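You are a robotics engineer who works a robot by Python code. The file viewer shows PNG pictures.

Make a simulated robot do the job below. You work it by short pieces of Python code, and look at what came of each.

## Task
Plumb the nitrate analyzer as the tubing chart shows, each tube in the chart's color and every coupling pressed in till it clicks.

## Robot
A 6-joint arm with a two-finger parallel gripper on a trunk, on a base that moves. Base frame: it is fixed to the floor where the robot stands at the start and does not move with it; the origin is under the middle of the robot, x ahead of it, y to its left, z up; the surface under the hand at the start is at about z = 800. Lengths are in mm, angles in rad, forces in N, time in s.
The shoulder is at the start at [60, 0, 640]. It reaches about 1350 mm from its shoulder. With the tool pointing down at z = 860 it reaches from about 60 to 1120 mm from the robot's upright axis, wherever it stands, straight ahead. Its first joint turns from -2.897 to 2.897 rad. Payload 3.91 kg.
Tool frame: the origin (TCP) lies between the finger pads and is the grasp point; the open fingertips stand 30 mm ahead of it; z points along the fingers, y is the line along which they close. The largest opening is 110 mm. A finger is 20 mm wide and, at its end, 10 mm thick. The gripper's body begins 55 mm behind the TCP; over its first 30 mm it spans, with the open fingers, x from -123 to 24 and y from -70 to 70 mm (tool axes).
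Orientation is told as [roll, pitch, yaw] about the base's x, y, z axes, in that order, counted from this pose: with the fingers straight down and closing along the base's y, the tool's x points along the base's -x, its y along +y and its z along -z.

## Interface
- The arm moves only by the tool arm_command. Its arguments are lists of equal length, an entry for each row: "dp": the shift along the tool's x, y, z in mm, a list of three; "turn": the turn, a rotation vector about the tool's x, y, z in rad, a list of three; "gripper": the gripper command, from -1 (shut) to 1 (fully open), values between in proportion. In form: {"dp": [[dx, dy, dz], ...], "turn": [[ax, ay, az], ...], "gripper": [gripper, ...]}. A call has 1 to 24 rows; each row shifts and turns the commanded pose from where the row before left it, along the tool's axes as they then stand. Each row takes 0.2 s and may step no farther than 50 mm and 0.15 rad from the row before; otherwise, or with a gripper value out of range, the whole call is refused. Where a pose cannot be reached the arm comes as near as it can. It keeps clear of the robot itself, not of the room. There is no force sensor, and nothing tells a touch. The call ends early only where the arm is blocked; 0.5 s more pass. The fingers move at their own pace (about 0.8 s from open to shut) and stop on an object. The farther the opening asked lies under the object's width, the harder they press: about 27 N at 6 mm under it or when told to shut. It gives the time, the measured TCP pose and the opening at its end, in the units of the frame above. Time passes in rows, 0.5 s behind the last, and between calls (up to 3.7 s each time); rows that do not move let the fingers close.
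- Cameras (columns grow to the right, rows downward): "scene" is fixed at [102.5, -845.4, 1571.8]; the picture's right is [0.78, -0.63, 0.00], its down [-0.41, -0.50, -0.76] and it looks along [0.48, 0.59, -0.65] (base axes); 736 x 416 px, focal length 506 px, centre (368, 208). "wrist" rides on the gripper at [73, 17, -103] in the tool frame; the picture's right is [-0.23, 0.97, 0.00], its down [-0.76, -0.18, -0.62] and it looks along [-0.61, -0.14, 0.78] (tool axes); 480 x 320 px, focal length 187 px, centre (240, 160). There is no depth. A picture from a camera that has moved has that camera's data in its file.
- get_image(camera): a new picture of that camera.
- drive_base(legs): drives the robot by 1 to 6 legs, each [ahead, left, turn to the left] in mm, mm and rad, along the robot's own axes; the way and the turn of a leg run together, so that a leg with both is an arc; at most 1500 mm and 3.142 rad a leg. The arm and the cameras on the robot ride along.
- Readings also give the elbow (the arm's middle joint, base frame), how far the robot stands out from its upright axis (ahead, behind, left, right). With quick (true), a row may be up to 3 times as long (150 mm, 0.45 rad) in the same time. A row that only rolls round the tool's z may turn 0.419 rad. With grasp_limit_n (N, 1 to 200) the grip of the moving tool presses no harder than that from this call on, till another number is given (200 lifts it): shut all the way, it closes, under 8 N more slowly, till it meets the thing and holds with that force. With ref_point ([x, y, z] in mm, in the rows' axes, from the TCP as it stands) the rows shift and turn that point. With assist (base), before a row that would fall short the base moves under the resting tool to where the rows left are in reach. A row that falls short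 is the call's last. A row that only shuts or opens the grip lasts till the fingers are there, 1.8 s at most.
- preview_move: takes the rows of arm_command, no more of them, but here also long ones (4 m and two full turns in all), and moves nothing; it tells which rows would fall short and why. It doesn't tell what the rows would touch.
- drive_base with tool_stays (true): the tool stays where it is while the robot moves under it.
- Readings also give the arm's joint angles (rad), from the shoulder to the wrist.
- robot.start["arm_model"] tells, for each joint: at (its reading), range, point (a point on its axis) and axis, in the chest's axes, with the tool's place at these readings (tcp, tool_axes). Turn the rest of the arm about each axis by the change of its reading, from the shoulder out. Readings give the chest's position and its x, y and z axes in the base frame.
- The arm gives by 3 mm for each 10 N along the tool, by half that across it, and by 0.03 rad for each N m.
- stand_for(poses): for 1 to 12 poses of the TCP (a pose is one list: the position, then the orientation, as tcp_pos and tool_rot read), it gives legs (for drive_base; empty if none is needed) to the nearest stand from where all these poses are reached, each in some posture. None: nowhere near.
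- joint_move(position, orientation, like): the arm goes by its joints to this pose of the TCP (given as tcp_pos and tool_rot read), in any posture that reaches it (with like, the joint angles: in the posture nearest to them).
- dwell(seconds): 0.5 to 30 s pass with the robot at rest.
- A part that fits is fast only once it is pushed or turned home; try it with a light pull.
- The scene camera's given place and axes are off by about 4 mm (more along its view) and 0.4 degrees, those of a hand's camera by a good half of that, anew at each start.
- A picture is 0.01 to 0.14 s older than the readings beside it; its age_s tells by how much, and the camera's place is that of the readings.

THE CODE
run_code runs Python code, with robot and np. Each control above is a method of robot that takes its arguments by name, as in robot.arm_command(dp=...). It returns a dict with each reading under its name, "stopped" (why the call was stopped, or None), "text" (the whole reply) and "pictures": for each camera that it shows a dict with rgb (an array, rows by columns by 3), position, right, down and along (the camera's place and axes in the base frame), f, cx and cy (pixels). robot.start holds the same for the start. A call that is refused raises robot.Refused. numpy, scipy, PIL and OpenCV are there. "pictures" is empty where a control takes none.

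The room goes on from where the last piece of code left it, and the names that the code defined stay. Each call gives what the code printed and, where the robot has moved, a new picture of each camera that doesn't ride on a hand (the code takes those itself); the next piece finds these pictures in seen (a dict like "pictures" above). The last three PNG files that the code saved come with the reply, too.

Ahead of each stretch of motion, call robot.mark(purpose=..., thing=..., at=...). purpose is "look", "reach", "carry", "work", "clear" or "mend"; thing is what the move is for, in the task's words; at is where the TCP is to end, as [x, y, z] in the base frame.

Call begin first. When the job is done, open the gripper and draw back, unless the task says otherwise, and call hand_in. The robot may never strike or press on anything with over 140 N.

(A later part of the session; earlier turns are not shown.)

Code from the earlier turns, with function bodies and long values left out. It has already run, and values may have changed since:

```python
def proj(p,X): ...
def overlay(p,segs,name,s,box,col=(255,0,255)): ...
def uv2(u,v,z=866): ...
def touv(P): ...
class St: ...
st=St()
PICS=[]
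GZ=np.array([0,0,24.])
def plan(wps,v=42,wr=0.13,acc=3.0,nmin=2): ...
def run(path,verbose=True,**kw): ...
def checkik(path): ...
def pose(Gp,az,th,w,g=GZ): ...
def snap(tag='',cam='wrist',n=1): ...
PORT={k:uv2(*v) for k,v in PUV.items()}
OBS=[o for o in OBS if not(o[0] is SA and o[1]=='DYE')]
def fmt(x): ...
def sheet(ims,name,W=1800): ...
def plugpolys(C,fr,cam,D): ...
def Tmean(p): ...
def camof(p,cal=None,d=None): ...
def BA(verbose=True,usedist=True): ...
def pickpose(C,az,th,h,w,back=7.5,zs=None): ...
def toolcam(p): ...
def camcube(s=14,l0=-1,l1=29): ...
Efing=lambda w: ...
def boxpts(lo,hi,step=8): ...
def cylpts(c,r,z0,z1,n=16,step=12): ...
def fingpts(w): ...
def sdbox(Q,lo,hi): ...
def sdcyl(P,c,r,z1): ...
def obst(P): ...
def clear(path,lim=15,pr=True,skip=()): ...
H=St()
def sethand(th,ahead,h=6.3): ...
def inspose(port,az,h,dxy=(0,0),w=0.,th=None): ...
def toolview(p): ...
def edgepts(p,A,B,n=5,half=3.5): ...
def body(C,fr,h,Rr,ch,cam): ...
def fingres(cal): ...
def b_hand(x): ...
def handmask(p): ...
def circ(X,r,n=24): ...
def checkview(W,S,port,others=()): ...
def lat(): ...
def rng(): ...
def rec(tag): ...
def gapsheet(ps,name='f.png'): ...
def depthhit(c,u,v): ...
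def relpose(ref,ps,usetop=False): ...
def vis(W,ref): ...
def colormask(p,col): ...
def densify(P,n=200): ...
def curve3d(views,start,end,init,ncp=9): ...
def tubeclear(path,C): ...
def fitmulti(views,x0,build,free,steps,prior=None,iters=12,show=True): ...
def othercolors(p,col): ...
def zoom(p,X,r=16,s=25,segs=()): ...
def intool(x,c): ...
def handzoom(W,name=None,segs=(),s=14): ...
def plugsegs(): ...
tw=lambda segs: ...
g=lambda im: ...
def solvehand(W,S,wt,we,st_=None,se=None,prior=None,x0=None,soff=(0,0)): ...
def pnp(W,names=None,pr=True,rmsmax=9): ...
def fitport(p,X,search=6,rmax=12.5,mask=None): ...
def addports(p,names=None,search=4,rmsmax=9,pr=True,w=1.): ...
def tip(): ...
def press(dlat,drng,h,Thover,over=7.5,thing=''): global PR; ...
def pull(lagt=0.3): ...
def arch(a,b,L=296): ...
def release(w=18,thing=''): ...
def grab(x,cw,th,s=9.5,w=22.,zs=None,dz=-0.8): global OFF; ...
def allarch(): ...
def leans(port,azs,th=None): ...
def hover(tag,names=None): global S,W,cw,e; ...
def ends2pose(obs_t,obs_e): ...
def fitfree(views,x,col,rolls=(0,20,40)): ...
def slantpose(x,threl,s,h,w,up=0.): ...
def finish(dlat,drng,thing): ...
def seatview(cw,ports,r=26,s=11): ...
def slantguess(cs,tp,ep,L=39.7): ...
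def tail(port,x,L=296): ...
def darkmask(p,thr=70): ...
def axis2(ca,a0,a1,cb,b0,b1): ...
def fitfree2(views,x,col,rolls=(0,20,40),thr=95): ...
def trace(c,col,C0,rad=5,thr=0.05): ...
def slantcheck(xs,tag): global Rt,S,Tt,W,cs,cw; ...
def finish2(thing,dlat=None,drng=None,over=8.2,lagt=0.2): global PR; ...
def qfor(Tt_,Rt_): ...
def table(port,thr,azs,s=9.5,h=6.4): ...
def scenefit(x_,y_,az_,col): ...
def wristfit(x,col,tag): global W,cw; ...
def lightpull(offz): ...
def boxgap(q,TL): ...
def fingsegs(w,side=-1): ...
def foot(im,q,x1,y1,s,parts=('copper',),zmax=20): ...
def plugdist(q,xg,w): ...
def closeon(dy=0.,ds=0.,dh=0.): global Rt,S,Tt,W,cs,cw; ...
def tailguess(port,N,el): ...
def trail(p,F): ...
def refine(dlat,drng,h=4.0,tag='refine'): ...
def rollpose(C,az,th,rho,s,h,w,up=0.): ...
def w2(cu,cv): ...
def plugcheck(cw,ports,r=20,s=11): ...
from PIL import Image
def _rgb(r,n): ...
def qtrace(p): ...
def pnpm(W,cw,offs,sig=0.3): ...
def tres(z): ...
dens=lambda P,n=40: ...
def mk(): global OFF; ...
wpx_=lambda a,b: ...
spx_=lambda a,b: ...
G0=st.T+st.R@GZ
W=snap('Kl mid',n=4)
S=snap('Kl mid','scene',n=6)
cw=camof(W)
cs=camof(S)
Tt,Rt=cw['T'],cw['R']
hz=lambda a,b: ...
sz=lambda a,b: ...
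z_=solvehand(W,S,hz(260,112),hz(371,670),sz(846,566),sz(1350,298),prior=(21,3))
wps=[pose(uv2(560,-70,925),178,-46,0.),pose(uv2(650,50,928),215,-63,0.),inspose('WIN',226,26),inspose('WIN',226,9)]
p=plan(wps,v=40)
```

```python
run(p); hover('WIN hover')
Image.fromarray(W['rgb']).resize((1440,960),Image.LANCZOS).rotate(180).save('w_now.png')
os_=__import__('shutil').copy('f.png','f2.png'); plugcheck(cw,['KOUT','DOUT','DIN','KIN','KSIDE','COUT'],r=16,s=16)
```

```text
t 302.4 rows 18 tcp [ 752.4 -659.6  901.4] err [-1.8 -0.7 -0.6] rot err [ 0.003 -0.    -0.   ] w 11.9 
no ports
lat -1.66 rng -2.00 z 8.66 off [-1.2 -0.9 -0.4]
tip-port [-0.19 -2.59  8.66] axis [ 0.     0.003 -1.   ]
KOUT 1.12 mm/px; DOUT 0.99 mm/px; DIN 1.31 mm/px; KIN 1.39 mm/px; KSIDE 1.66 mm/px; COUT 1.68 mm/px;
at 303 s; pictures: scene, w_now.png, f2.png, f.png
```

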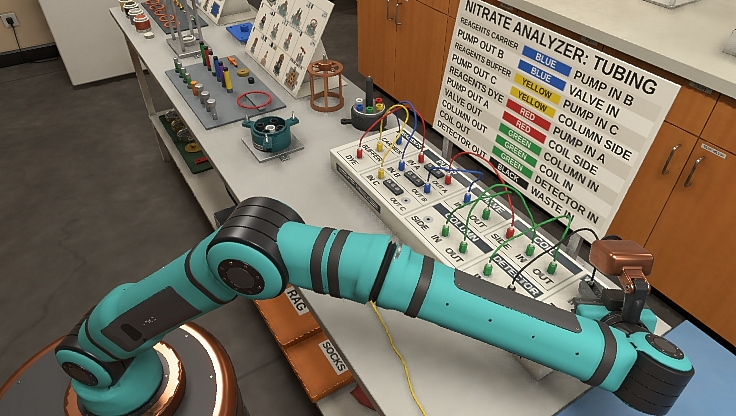

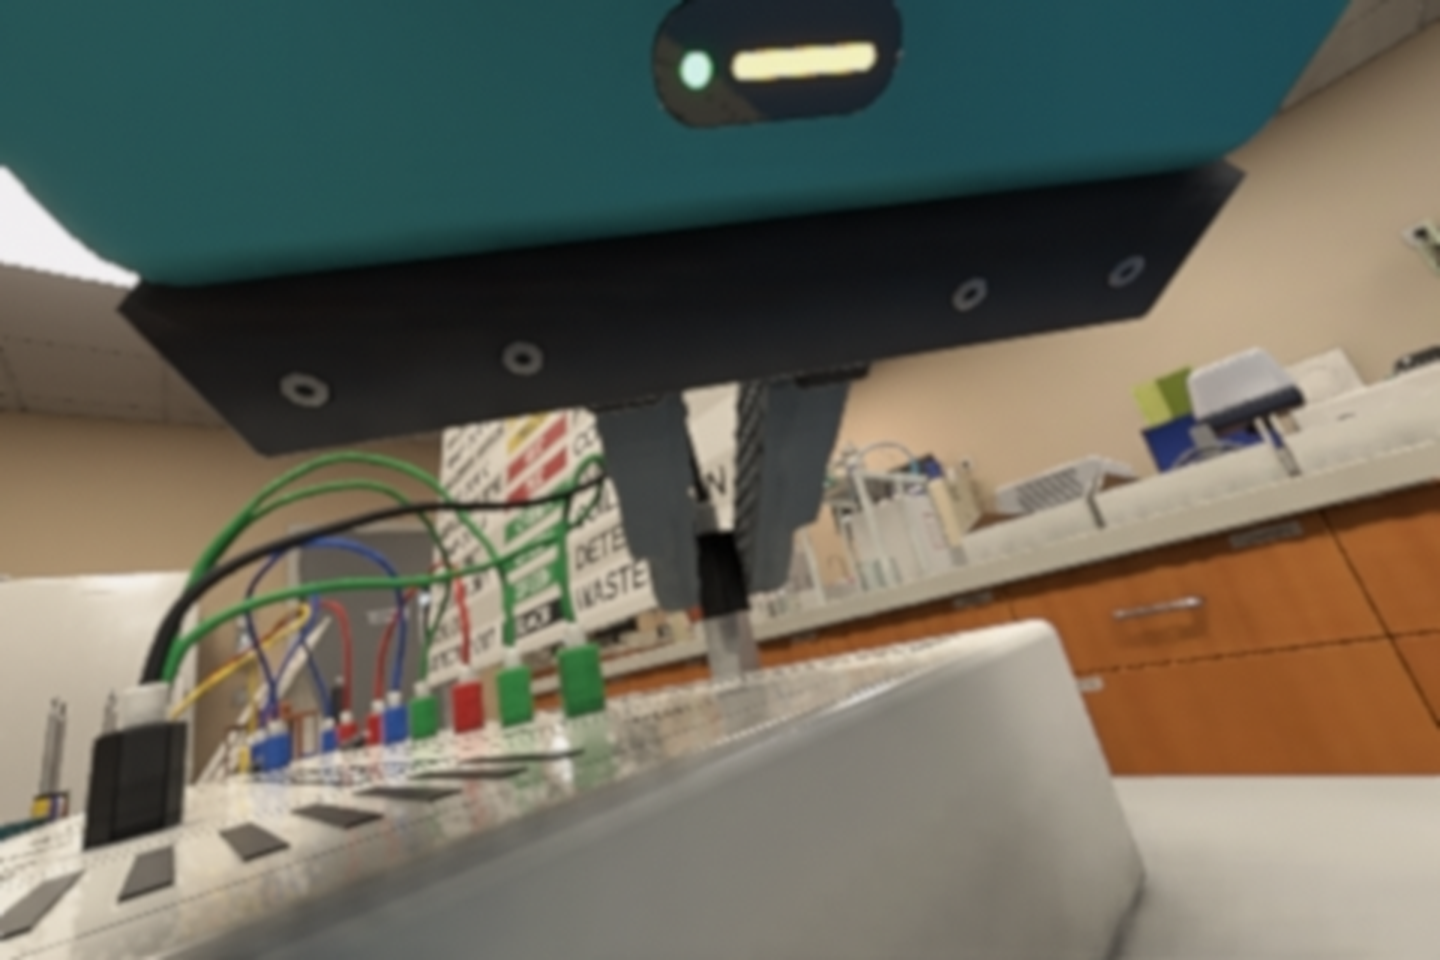

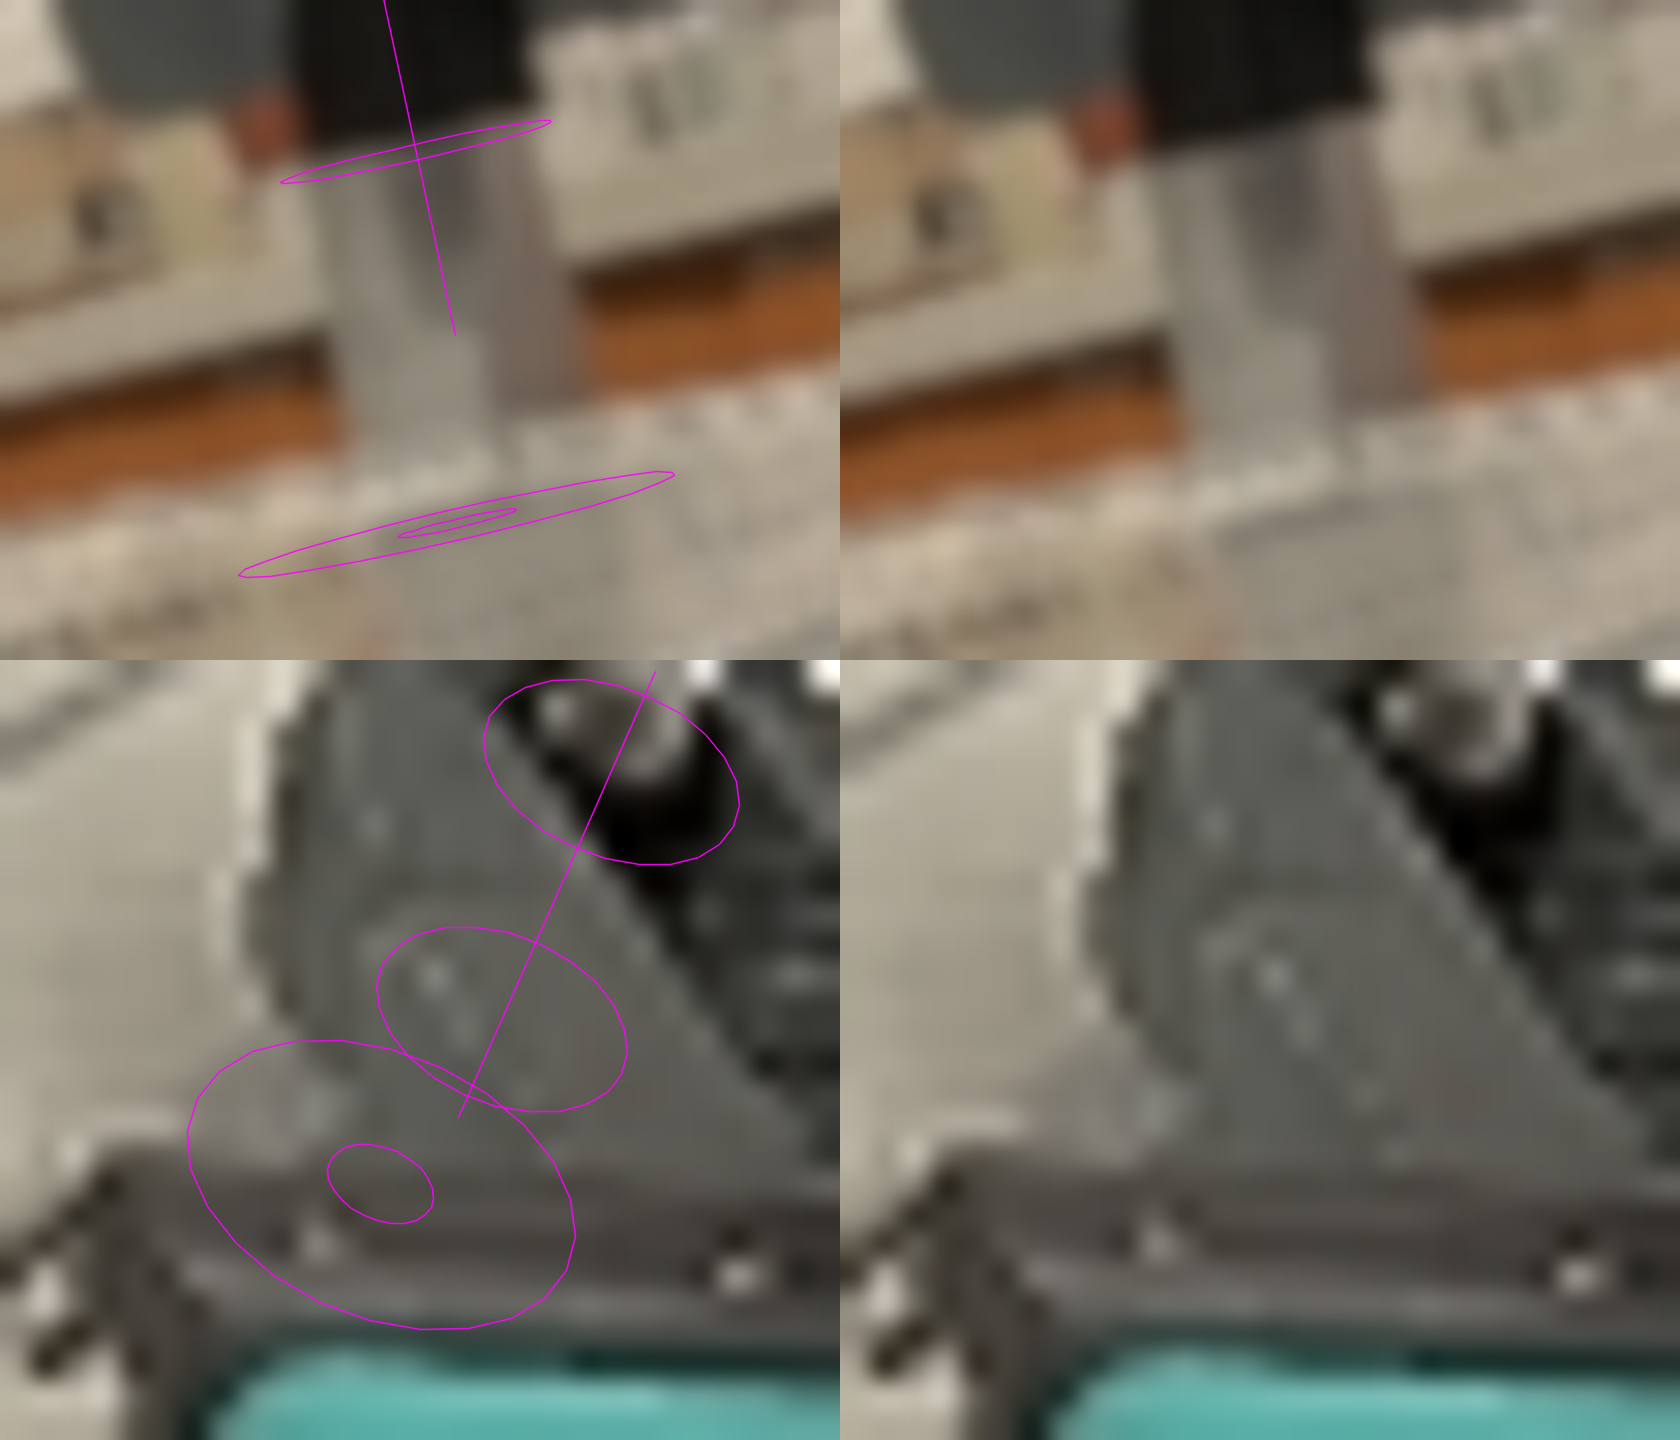

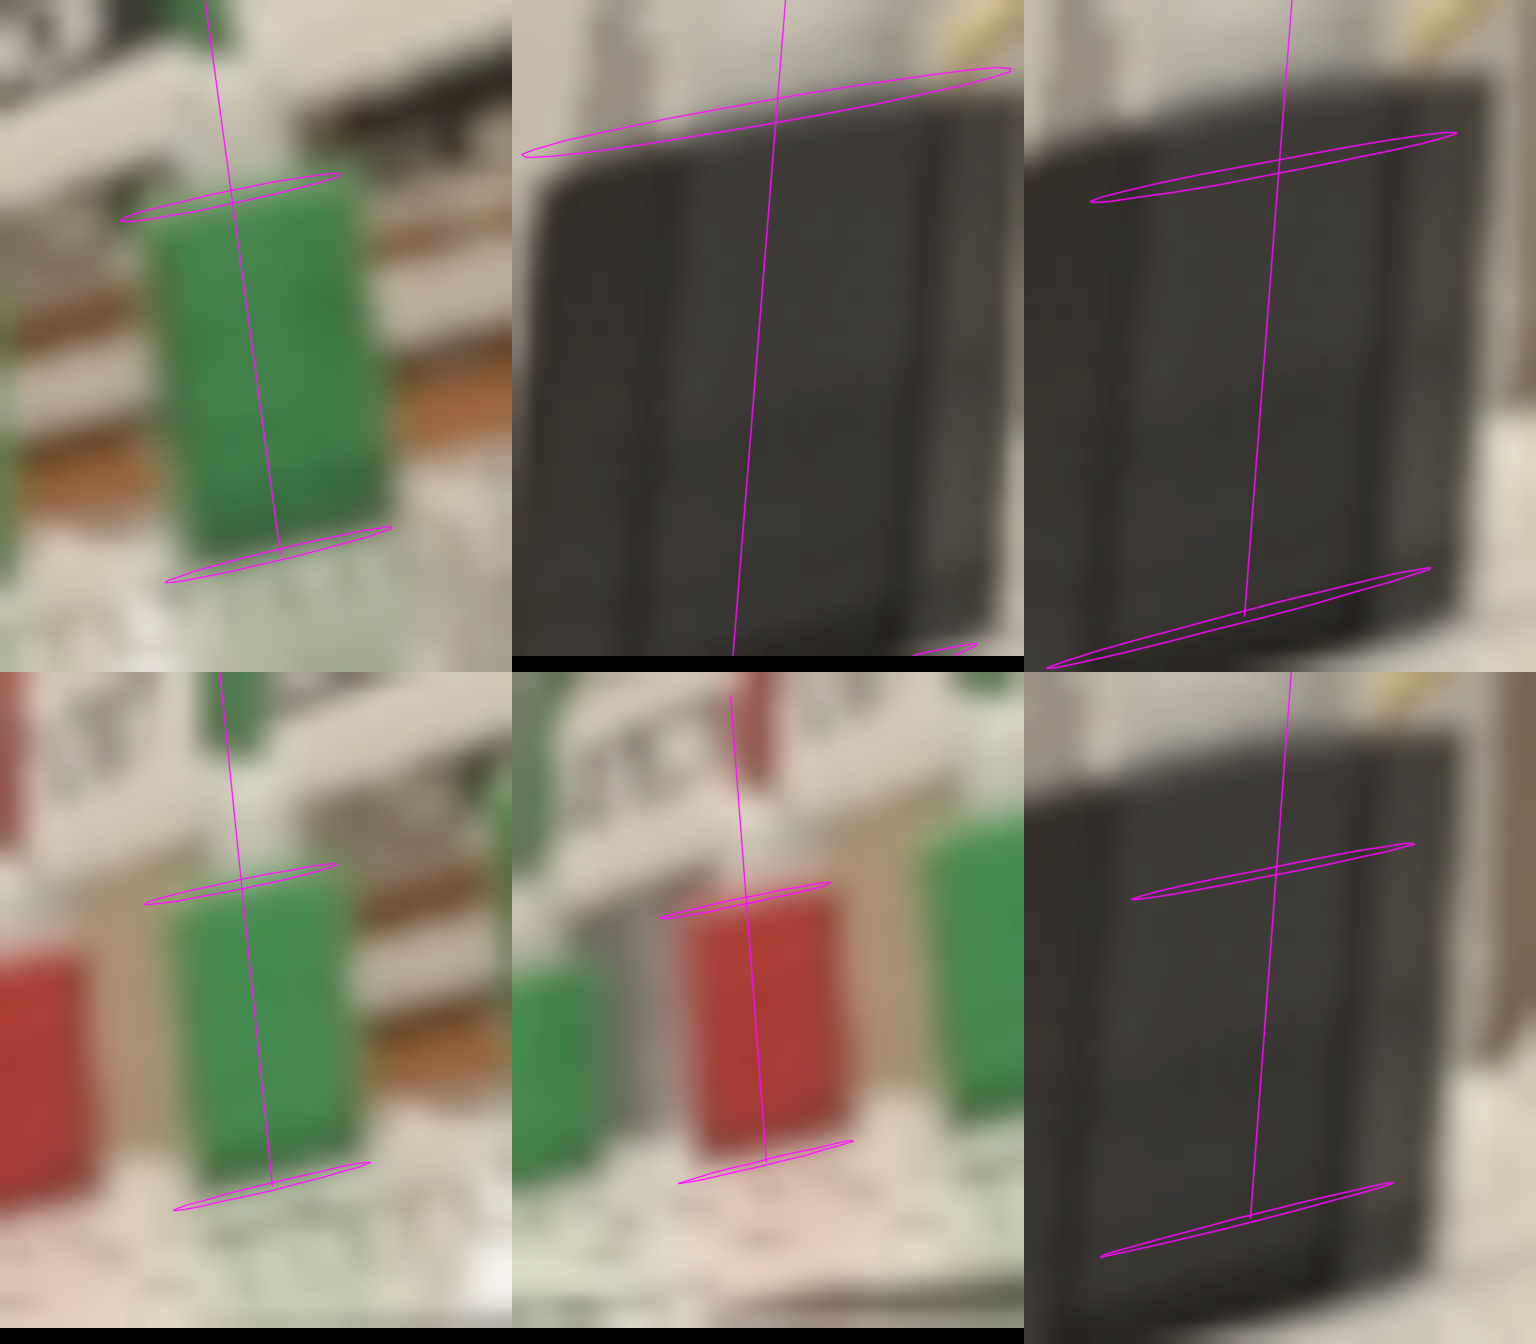

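```python
cw=pnpm(W,cw,dict(KOUT=(0.9,-0.3),KIN=(0.85,-0.3),KSIDE=(0.8,-0.6),DOUT=(0.7,0.3)))
e=cw['T']+cw['R']@tip()-PORT[H.port]; print('lat %.2f rng %.2f z %.2f'%(e@lat(),e@rng(),e[2]))
Wp=[p_ for p_ in PICS if p_['tag']=='Kl mid' and p_['cam']=='wrist'][-1]
sheet([handzoom(Wp,None,plugsegs(),11),g(handzoom(W,None,plugsegs(),11))],'f.png',1700)
print([ (o[1],len(OBS)) for o in OBS if o[1]=='WIN'])
```

```text
[-0.1  1.1  0.1 -0.8  1.9  1.3] [ 0.06 -0.08  0.13 -0.06  0.15 -0.35 -0.09  0.22]
lat -0.79 rng -1.33 z 8.71
[('WIN', 101), ('WIN', 101)]
at 303 s; pictures: f.png
```

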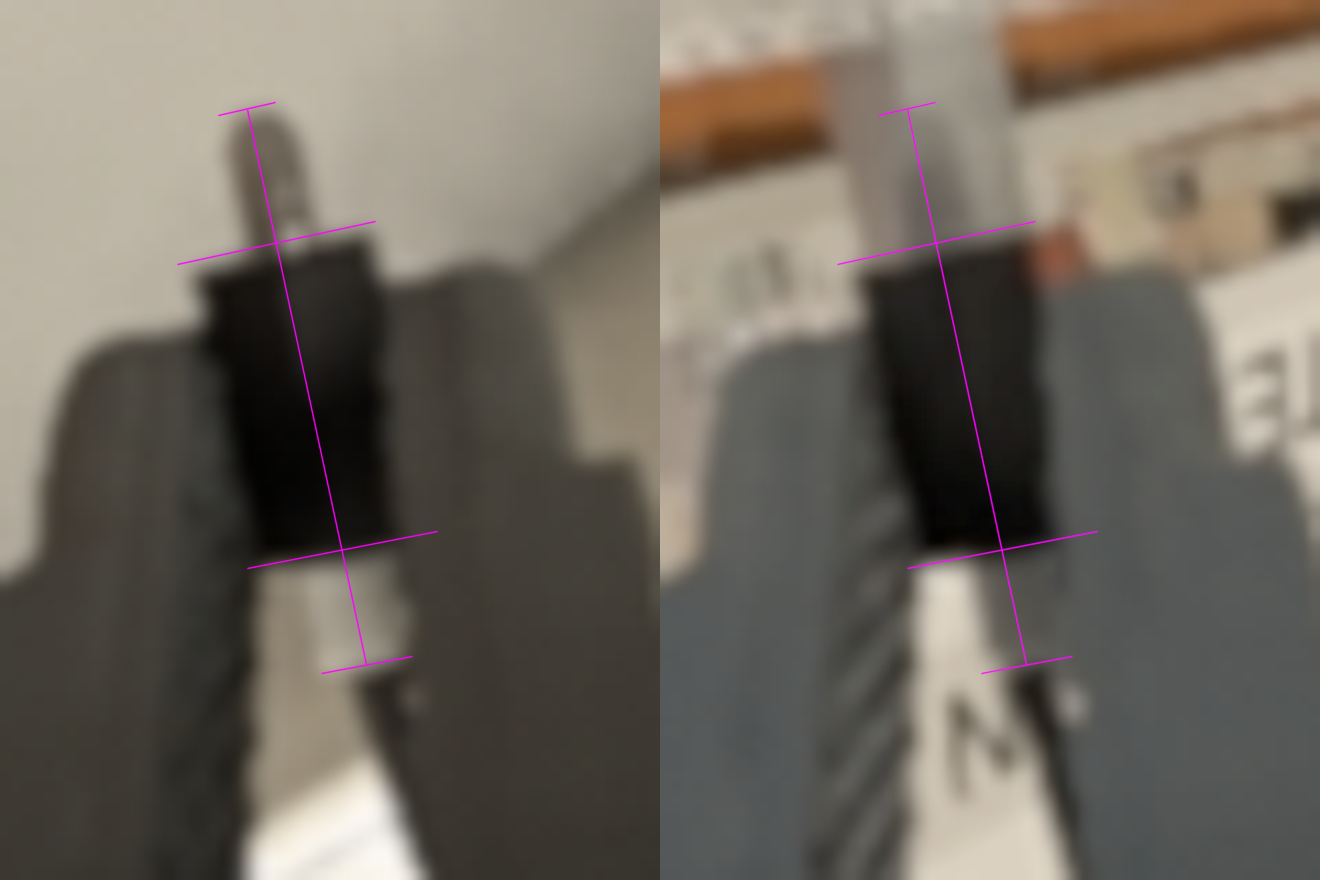

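```python
sethand(20.86,11.15,6.6); H.y=0.9
finish2('black coupling at WASTE IN',dlat=1.15,drng=1.6,lagt=0.0)
```

```text
e lat -0.79 rng -1.17 h 9.21 -> 1.15 1.60 az -134.0
press cmd z 875.4 lag 4.97 lat 1.16 rng -2.68 pitch -0.0113 tip [ -1.08  -0.56 -11.85] w 11.8
pull cmd z 882.2 lag -1.64 lat 1.47 rng -2.30 pitch 0.0017 tip [ -1.33  -0.37 -11.98] w 11.8
at 305 s; pictures: scene, f.png
```

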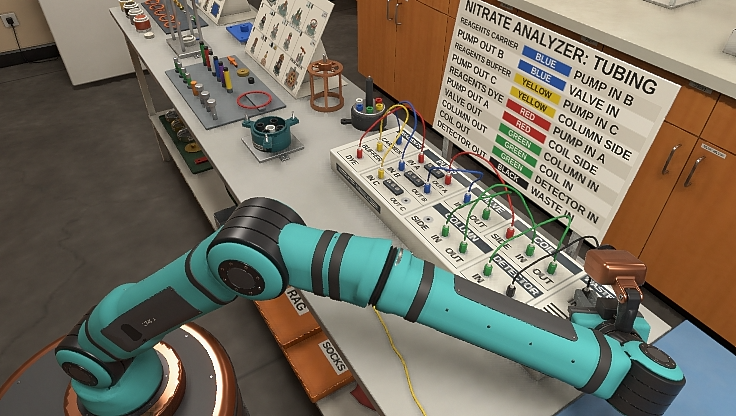

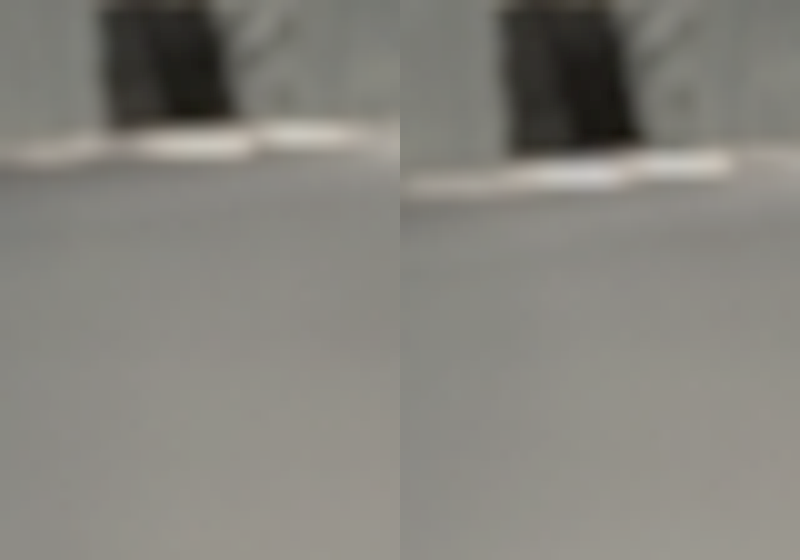

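```python
W2=PICS[-1] if PICS[-1]['cam']=='wrist' else PICS[-2]
ws=[p_ for p_ in PICS if p_['cam']=='wrist'][-3:]; print([p_['tag'] for p_ in ws])
sheet([g(handzoom(w_,None,plugsegs(),9)) for w_ in ws],'f.png',1700)
S=snap('WIN pressed','scene',n=6); cs=camof(S); cw=camof(ws[-1]); Tt,Rt=cw['T'],cw['R']; X=PORT['WIN']
segs=circ(X,11)+circ(X+[0,0,22],7)+circ(X+[0,0,31],3.4)+[(X,X+[0,0,40])]
sheet([zoom(cs,X+[0,0,20],18,22,segs),zoom(cs,X+[0,0,20],18,22,[])],'f2.png',1700)
Image.fromarray(ws[-1]['rgb']).resize((1440,960),Image.LANCZOS).rotate(180).save('w_now.png')
```

```text
['WIN hover', 'press', 'pull']
box (567, 273, 603, 309) 22
box (567, 273, 603, 309) 22
at 305 s; pictures: f.png, f2.png, w_now.png
```

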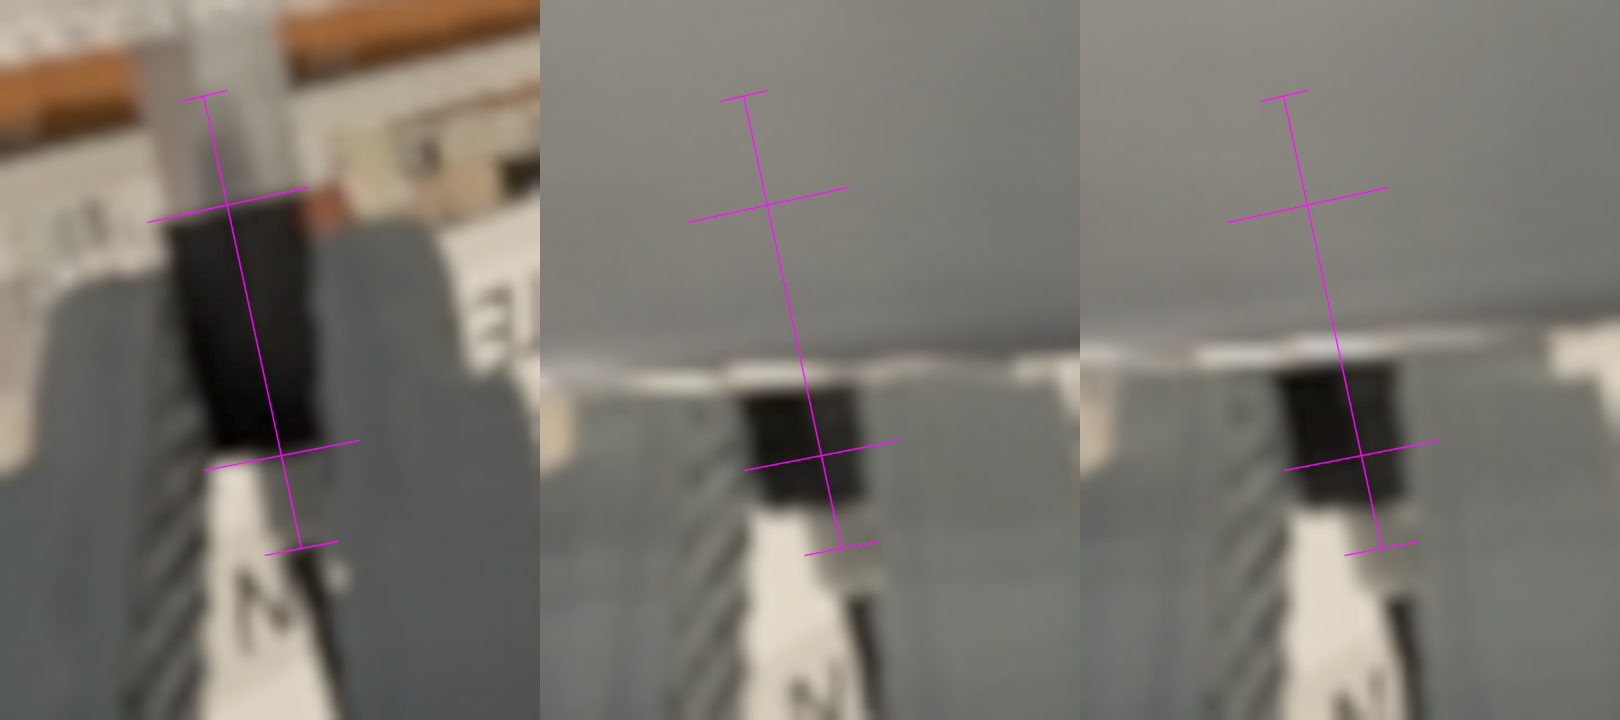

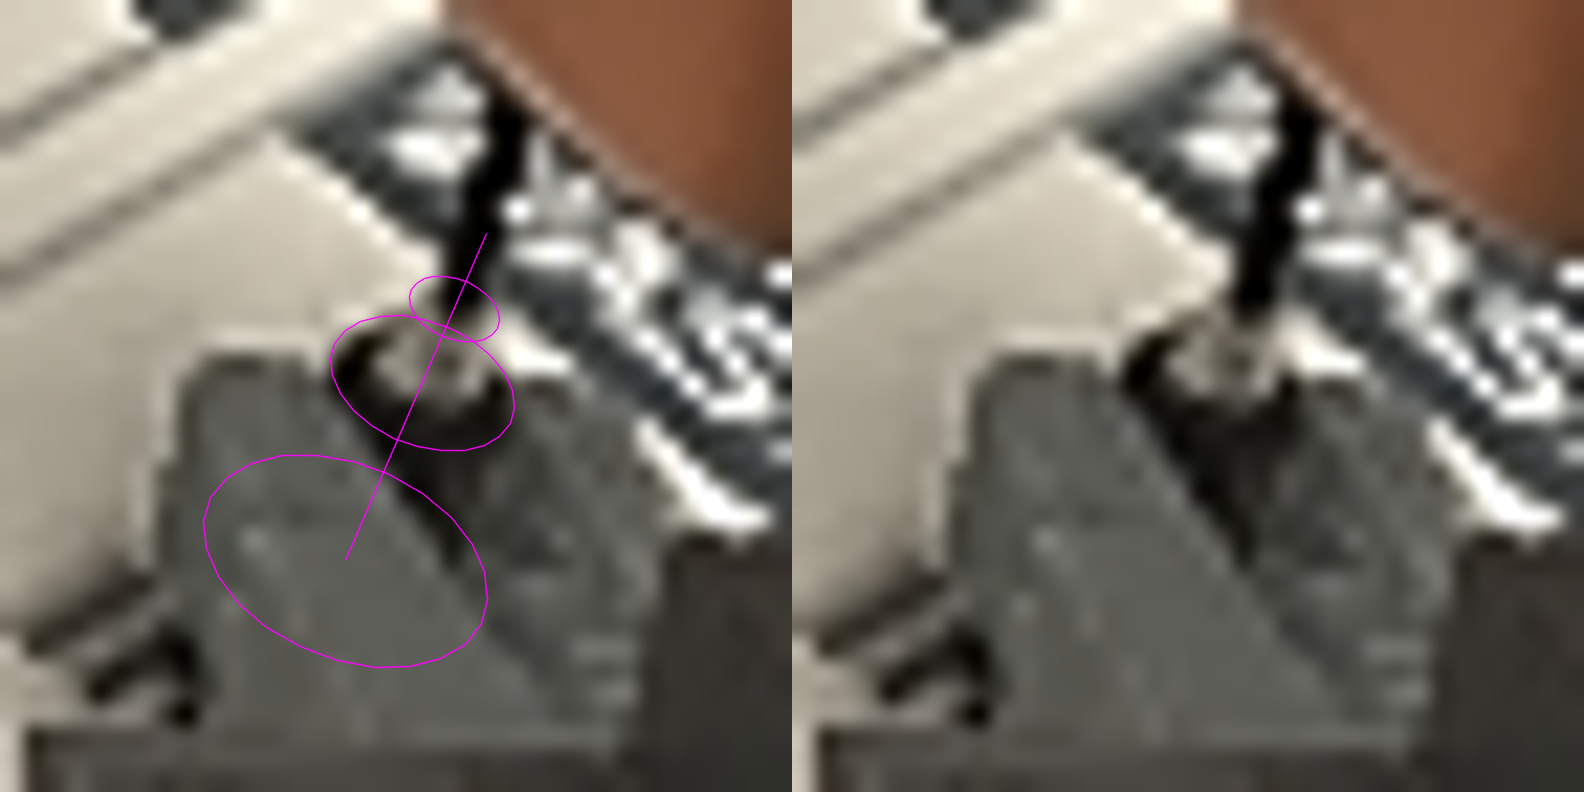

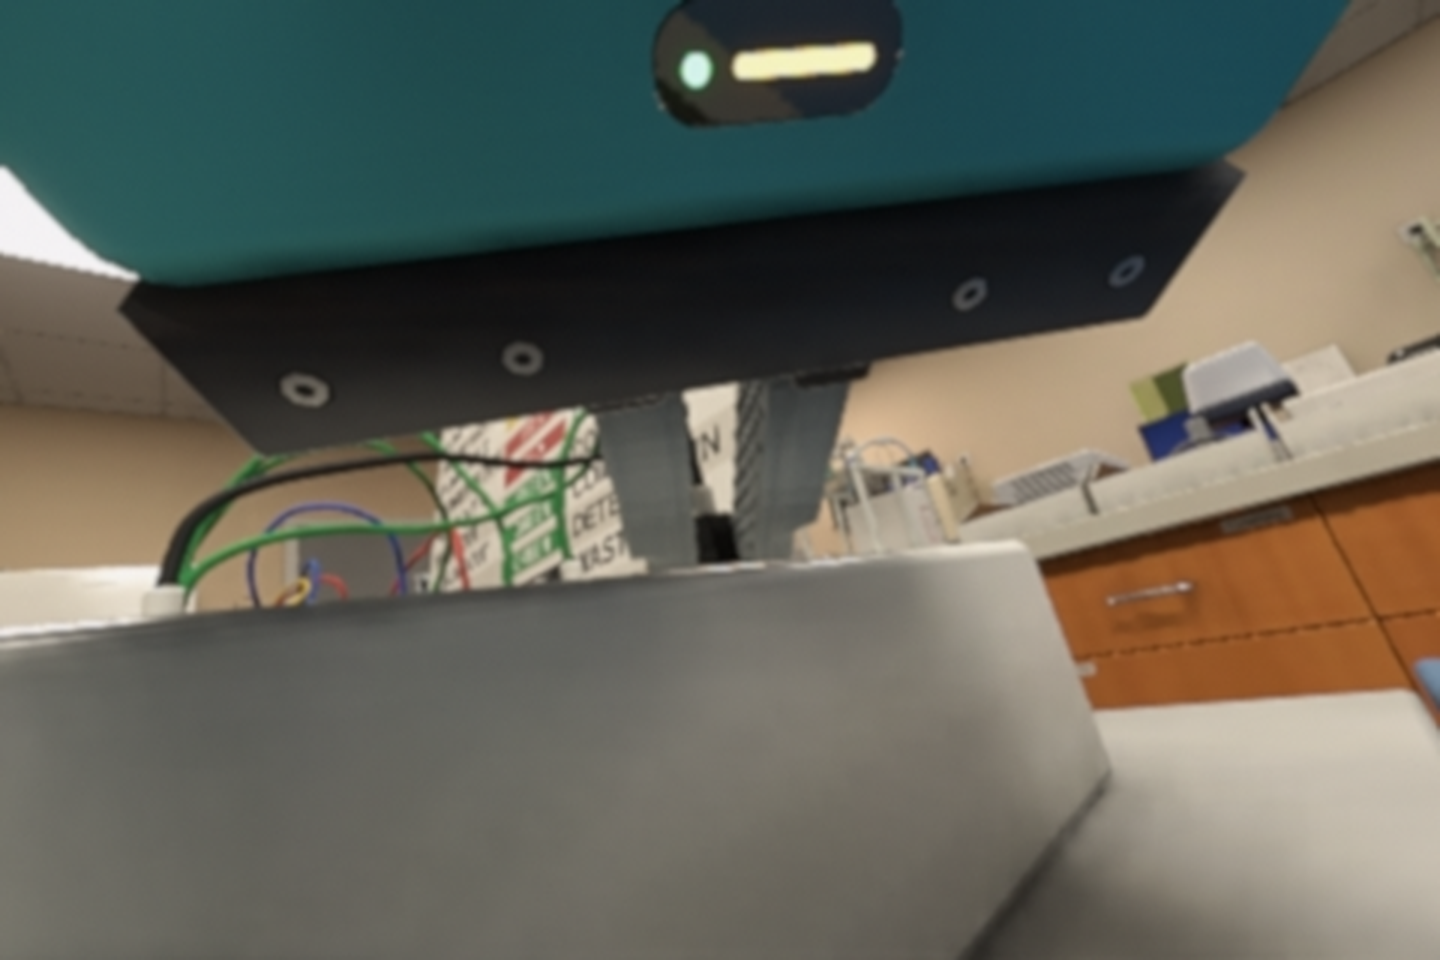

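```python
Wq=ws[-1]; cw=camof(Wq)
def hz_(k,zs,r=22,s=14,c=None):
    c=c or cw; X=PORT[k]; segs=[(X,X+[0,0,45])]+sum([circ(X+[0,0,z],rr) for z,rr in zs],[]); ctr=proj(c,X+[0,0,27]); box=(int(ctr[0]-r),int(ctr[1]-r),int(ctr[0]+r),int(ctr[1]+r))
    return g(overlay(c,segs,None,s,box))[::-1,::-1]
sheet([hz_('WIN',[(22,7),(30.7,3.4)],s=18),hz_('DOUT',[(22,7),(30.7,3.4)],s=18)],'f.png',1700)
edge=[(uv2(694,v,860),uv2(694,v+20,860)) for v in range(0,218,20)]
sheet([g(overlay(cw,edge,None,5,(120,90,480,170)))[::-1,::-1]],'f2.png',1900)
# same view for an earlier, seated second plug in the fingers
Wd=[p_ for p_ in PICS if p_['tag']=='pull2'][-1]; Wk=[p_ for p_ in PICS if p_['tag']=='pull'][-3]
sheet([hz_('DOUT',[(22,7),(30.7,3.4)],s=18,c=camof(Wd)),hz_('KOUT',[(22,7),(30.7,3.4)],s=18,c=camof(Wk))],'f3.png',1700)
```

```text
at 305 s; pictures: f.png, f2.png, f3.png
```

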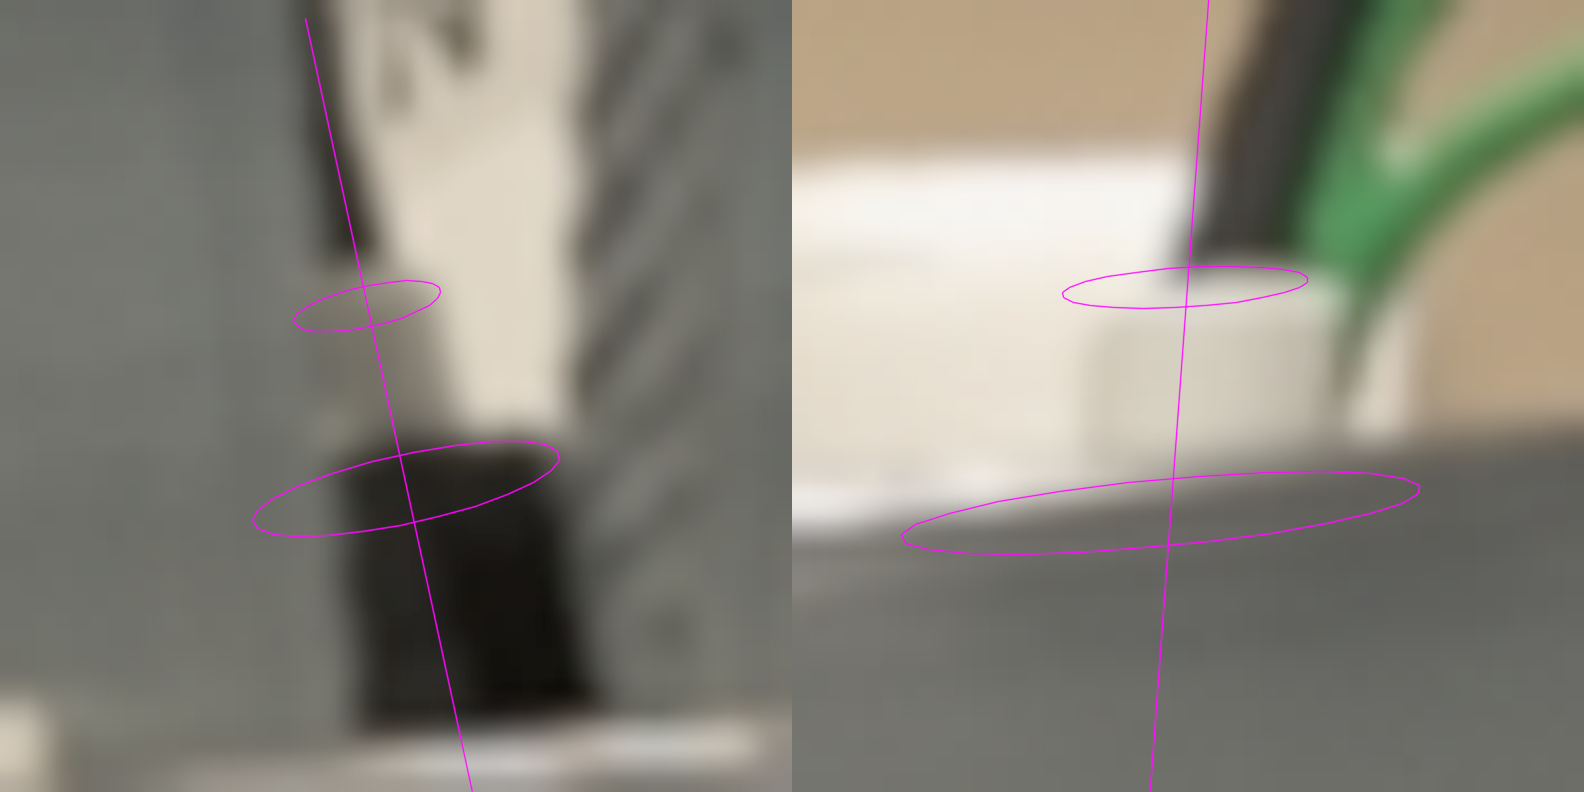

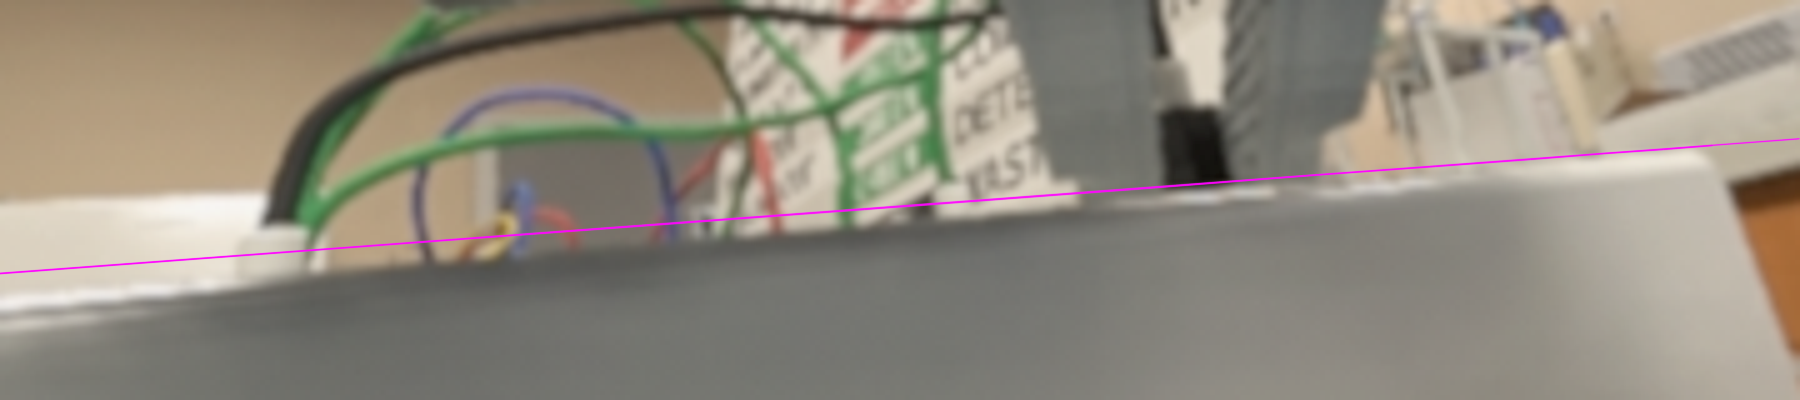

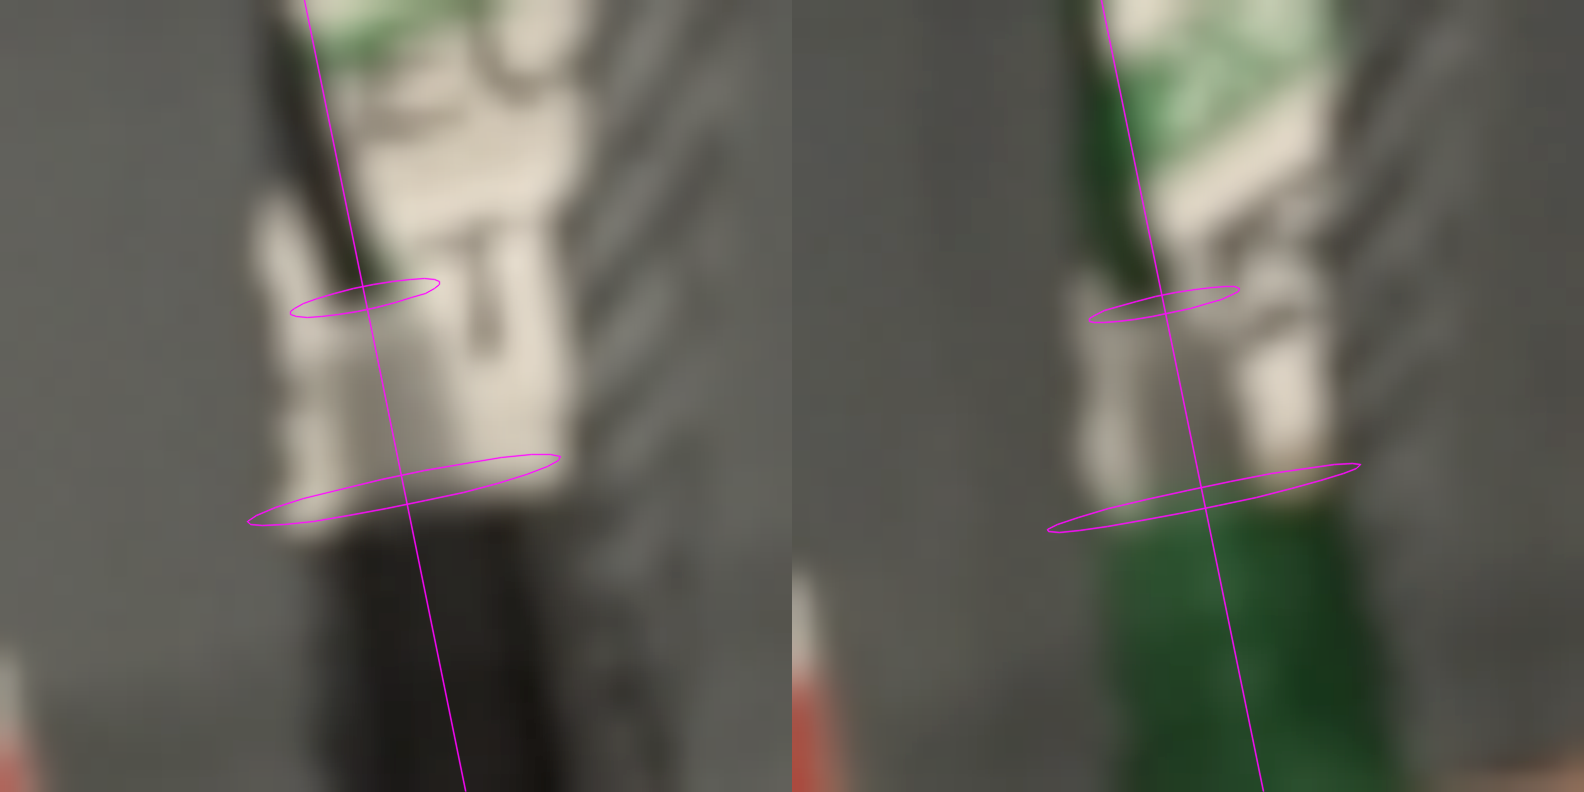

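```python
robot.mark(purpose='mend',thing='regrip black coupling at WASTE IN',at=(st.T+[0,0,4.8]).round().tolist())
T0=st.T.copy()
run([(T0+[0,0,-0.6],st.R,17.),(T0+[0,0,-0.6],st.R,17.),(T0+[0,0,2.5],st.R,17.),(T0+[0,0,5.0],st.R,17.)],verbose=True)
W=snap('WIN regrip',n=4); S=snap('WIN regrip','scene',n=6); cw=camof(W); cs=camof(S)
sheet([hz_('WIN',[(22,7),(30.7,3.4)],s=18),g(handzoom(W,None,plugsegs(),10))],'f.png',1700)
sheet([zoom(cs,X+[0,0,20],18,22,segs),zoom(cs,X+[0,0,20],18,22,[])],'f2.png',1700)
print(cw['T']+cw['R']@tip()-PORT['WIN'])
```

```text
t 306.8 rows 4 tcp [ 752.4 -655.1  885.5] err [-2.1  1.9 -1.7] rot err [0.005 0.001 0.002] w 16.6 
box (567, 273, 603, 309) 22
box (567, 273, 603, 309) 22
[-0.653  3.119 -6.655]
at 307 s; pictures: scene, f.png, f2.png
```

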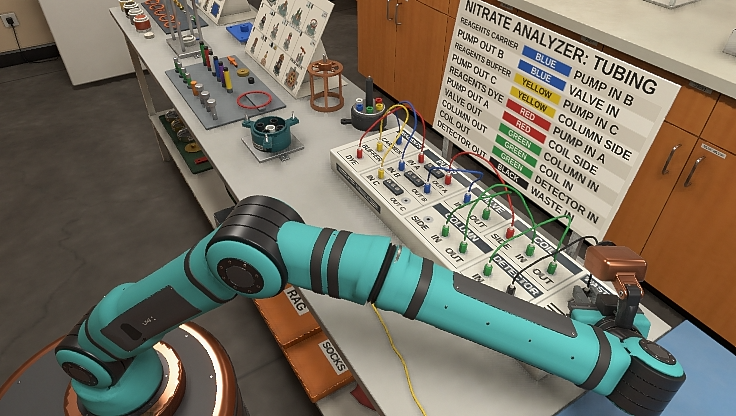

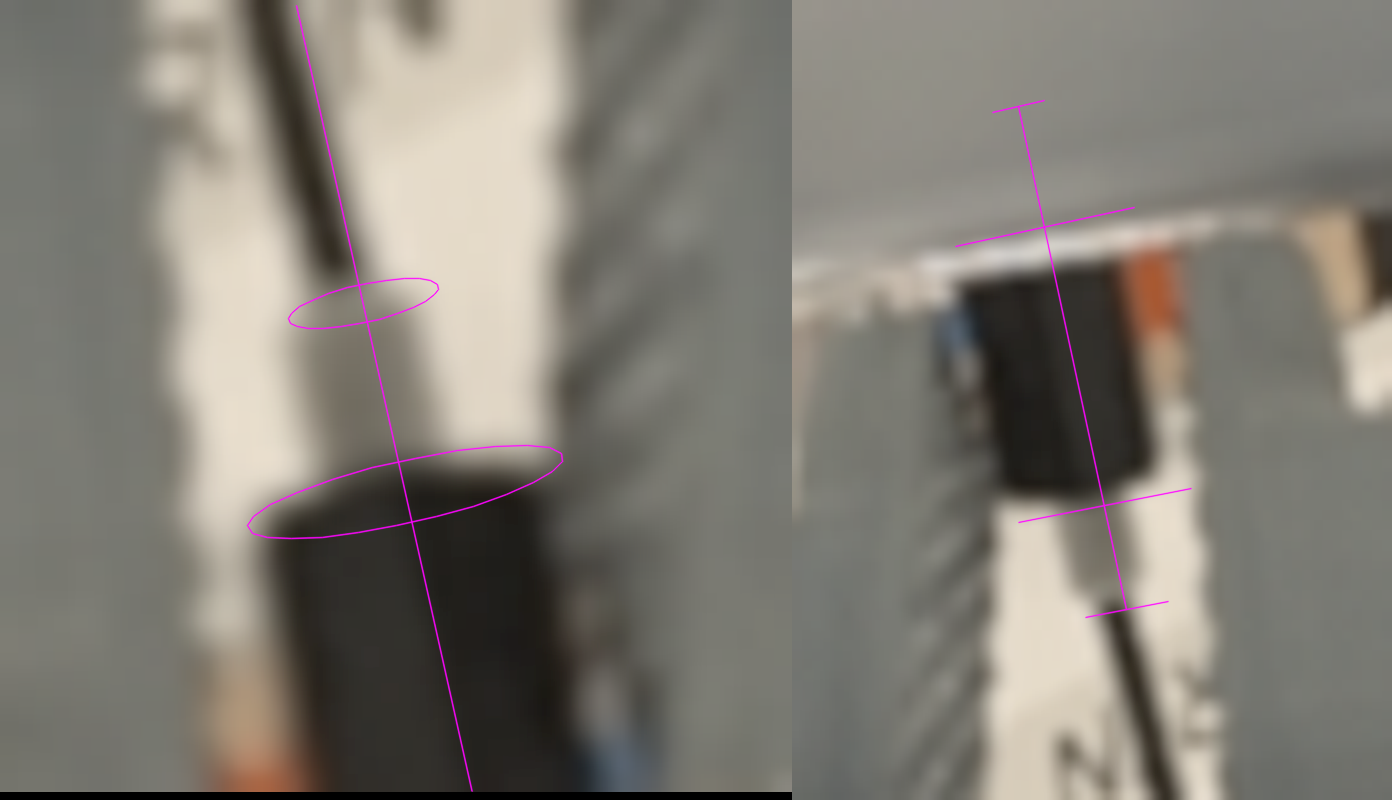

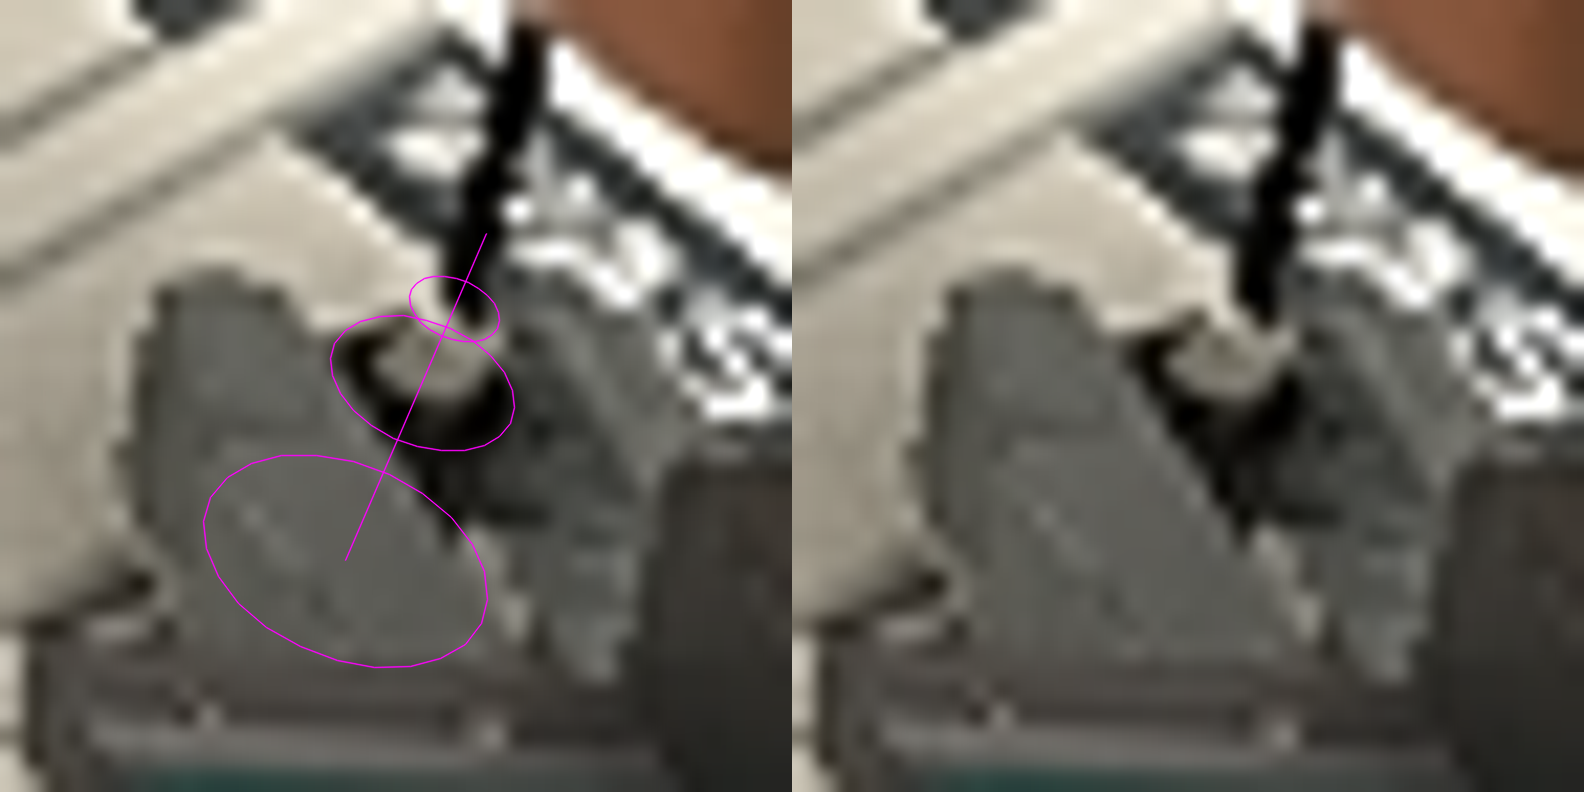

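```python
T1=st.T-1.0*lat()-0.8*rng()
run([(T1,st.R,0.),(T1,st.R,0.)],verbose=False); PR=[]; sethand(20.86,11.7,6.6); H.y=0.3; Wa=rec('regripped')
robot.mark(purpose='work',thing='press home black coupling at WASTE IN',at=(T1-[0,0,3]).round().tolist())
run([(T1-[0,0,z],st.R,0.) for z in (3.5,7,10,10)],verbose=False); Wb=rec('press')
sheet([g(handzoom(w_,None,plugsegs(),9)) for w_ in (W,Wa,Wb)],'f.png',1700)
sheet([hz_('WIN',[(22,7),(30.7,3.4)],s=18,c=camof(w_)) for w_ in (Wa,Wb)],'f2.png',1700)
```

```text
regripped cmd z 887.2 lag -1.33 lat 3.00 rng 0.85 pitch -0.0024 tip [ 0.34  1.47 -7.12] w 11.7
press cmd z 877.2 lag 7.22 lat 2.35 rng 0.83 pitch -0.0183 tip [ 1.42  1.12 -8.17] w 11.6
at 308 s; pictures: scene, f.png, f2.png
```

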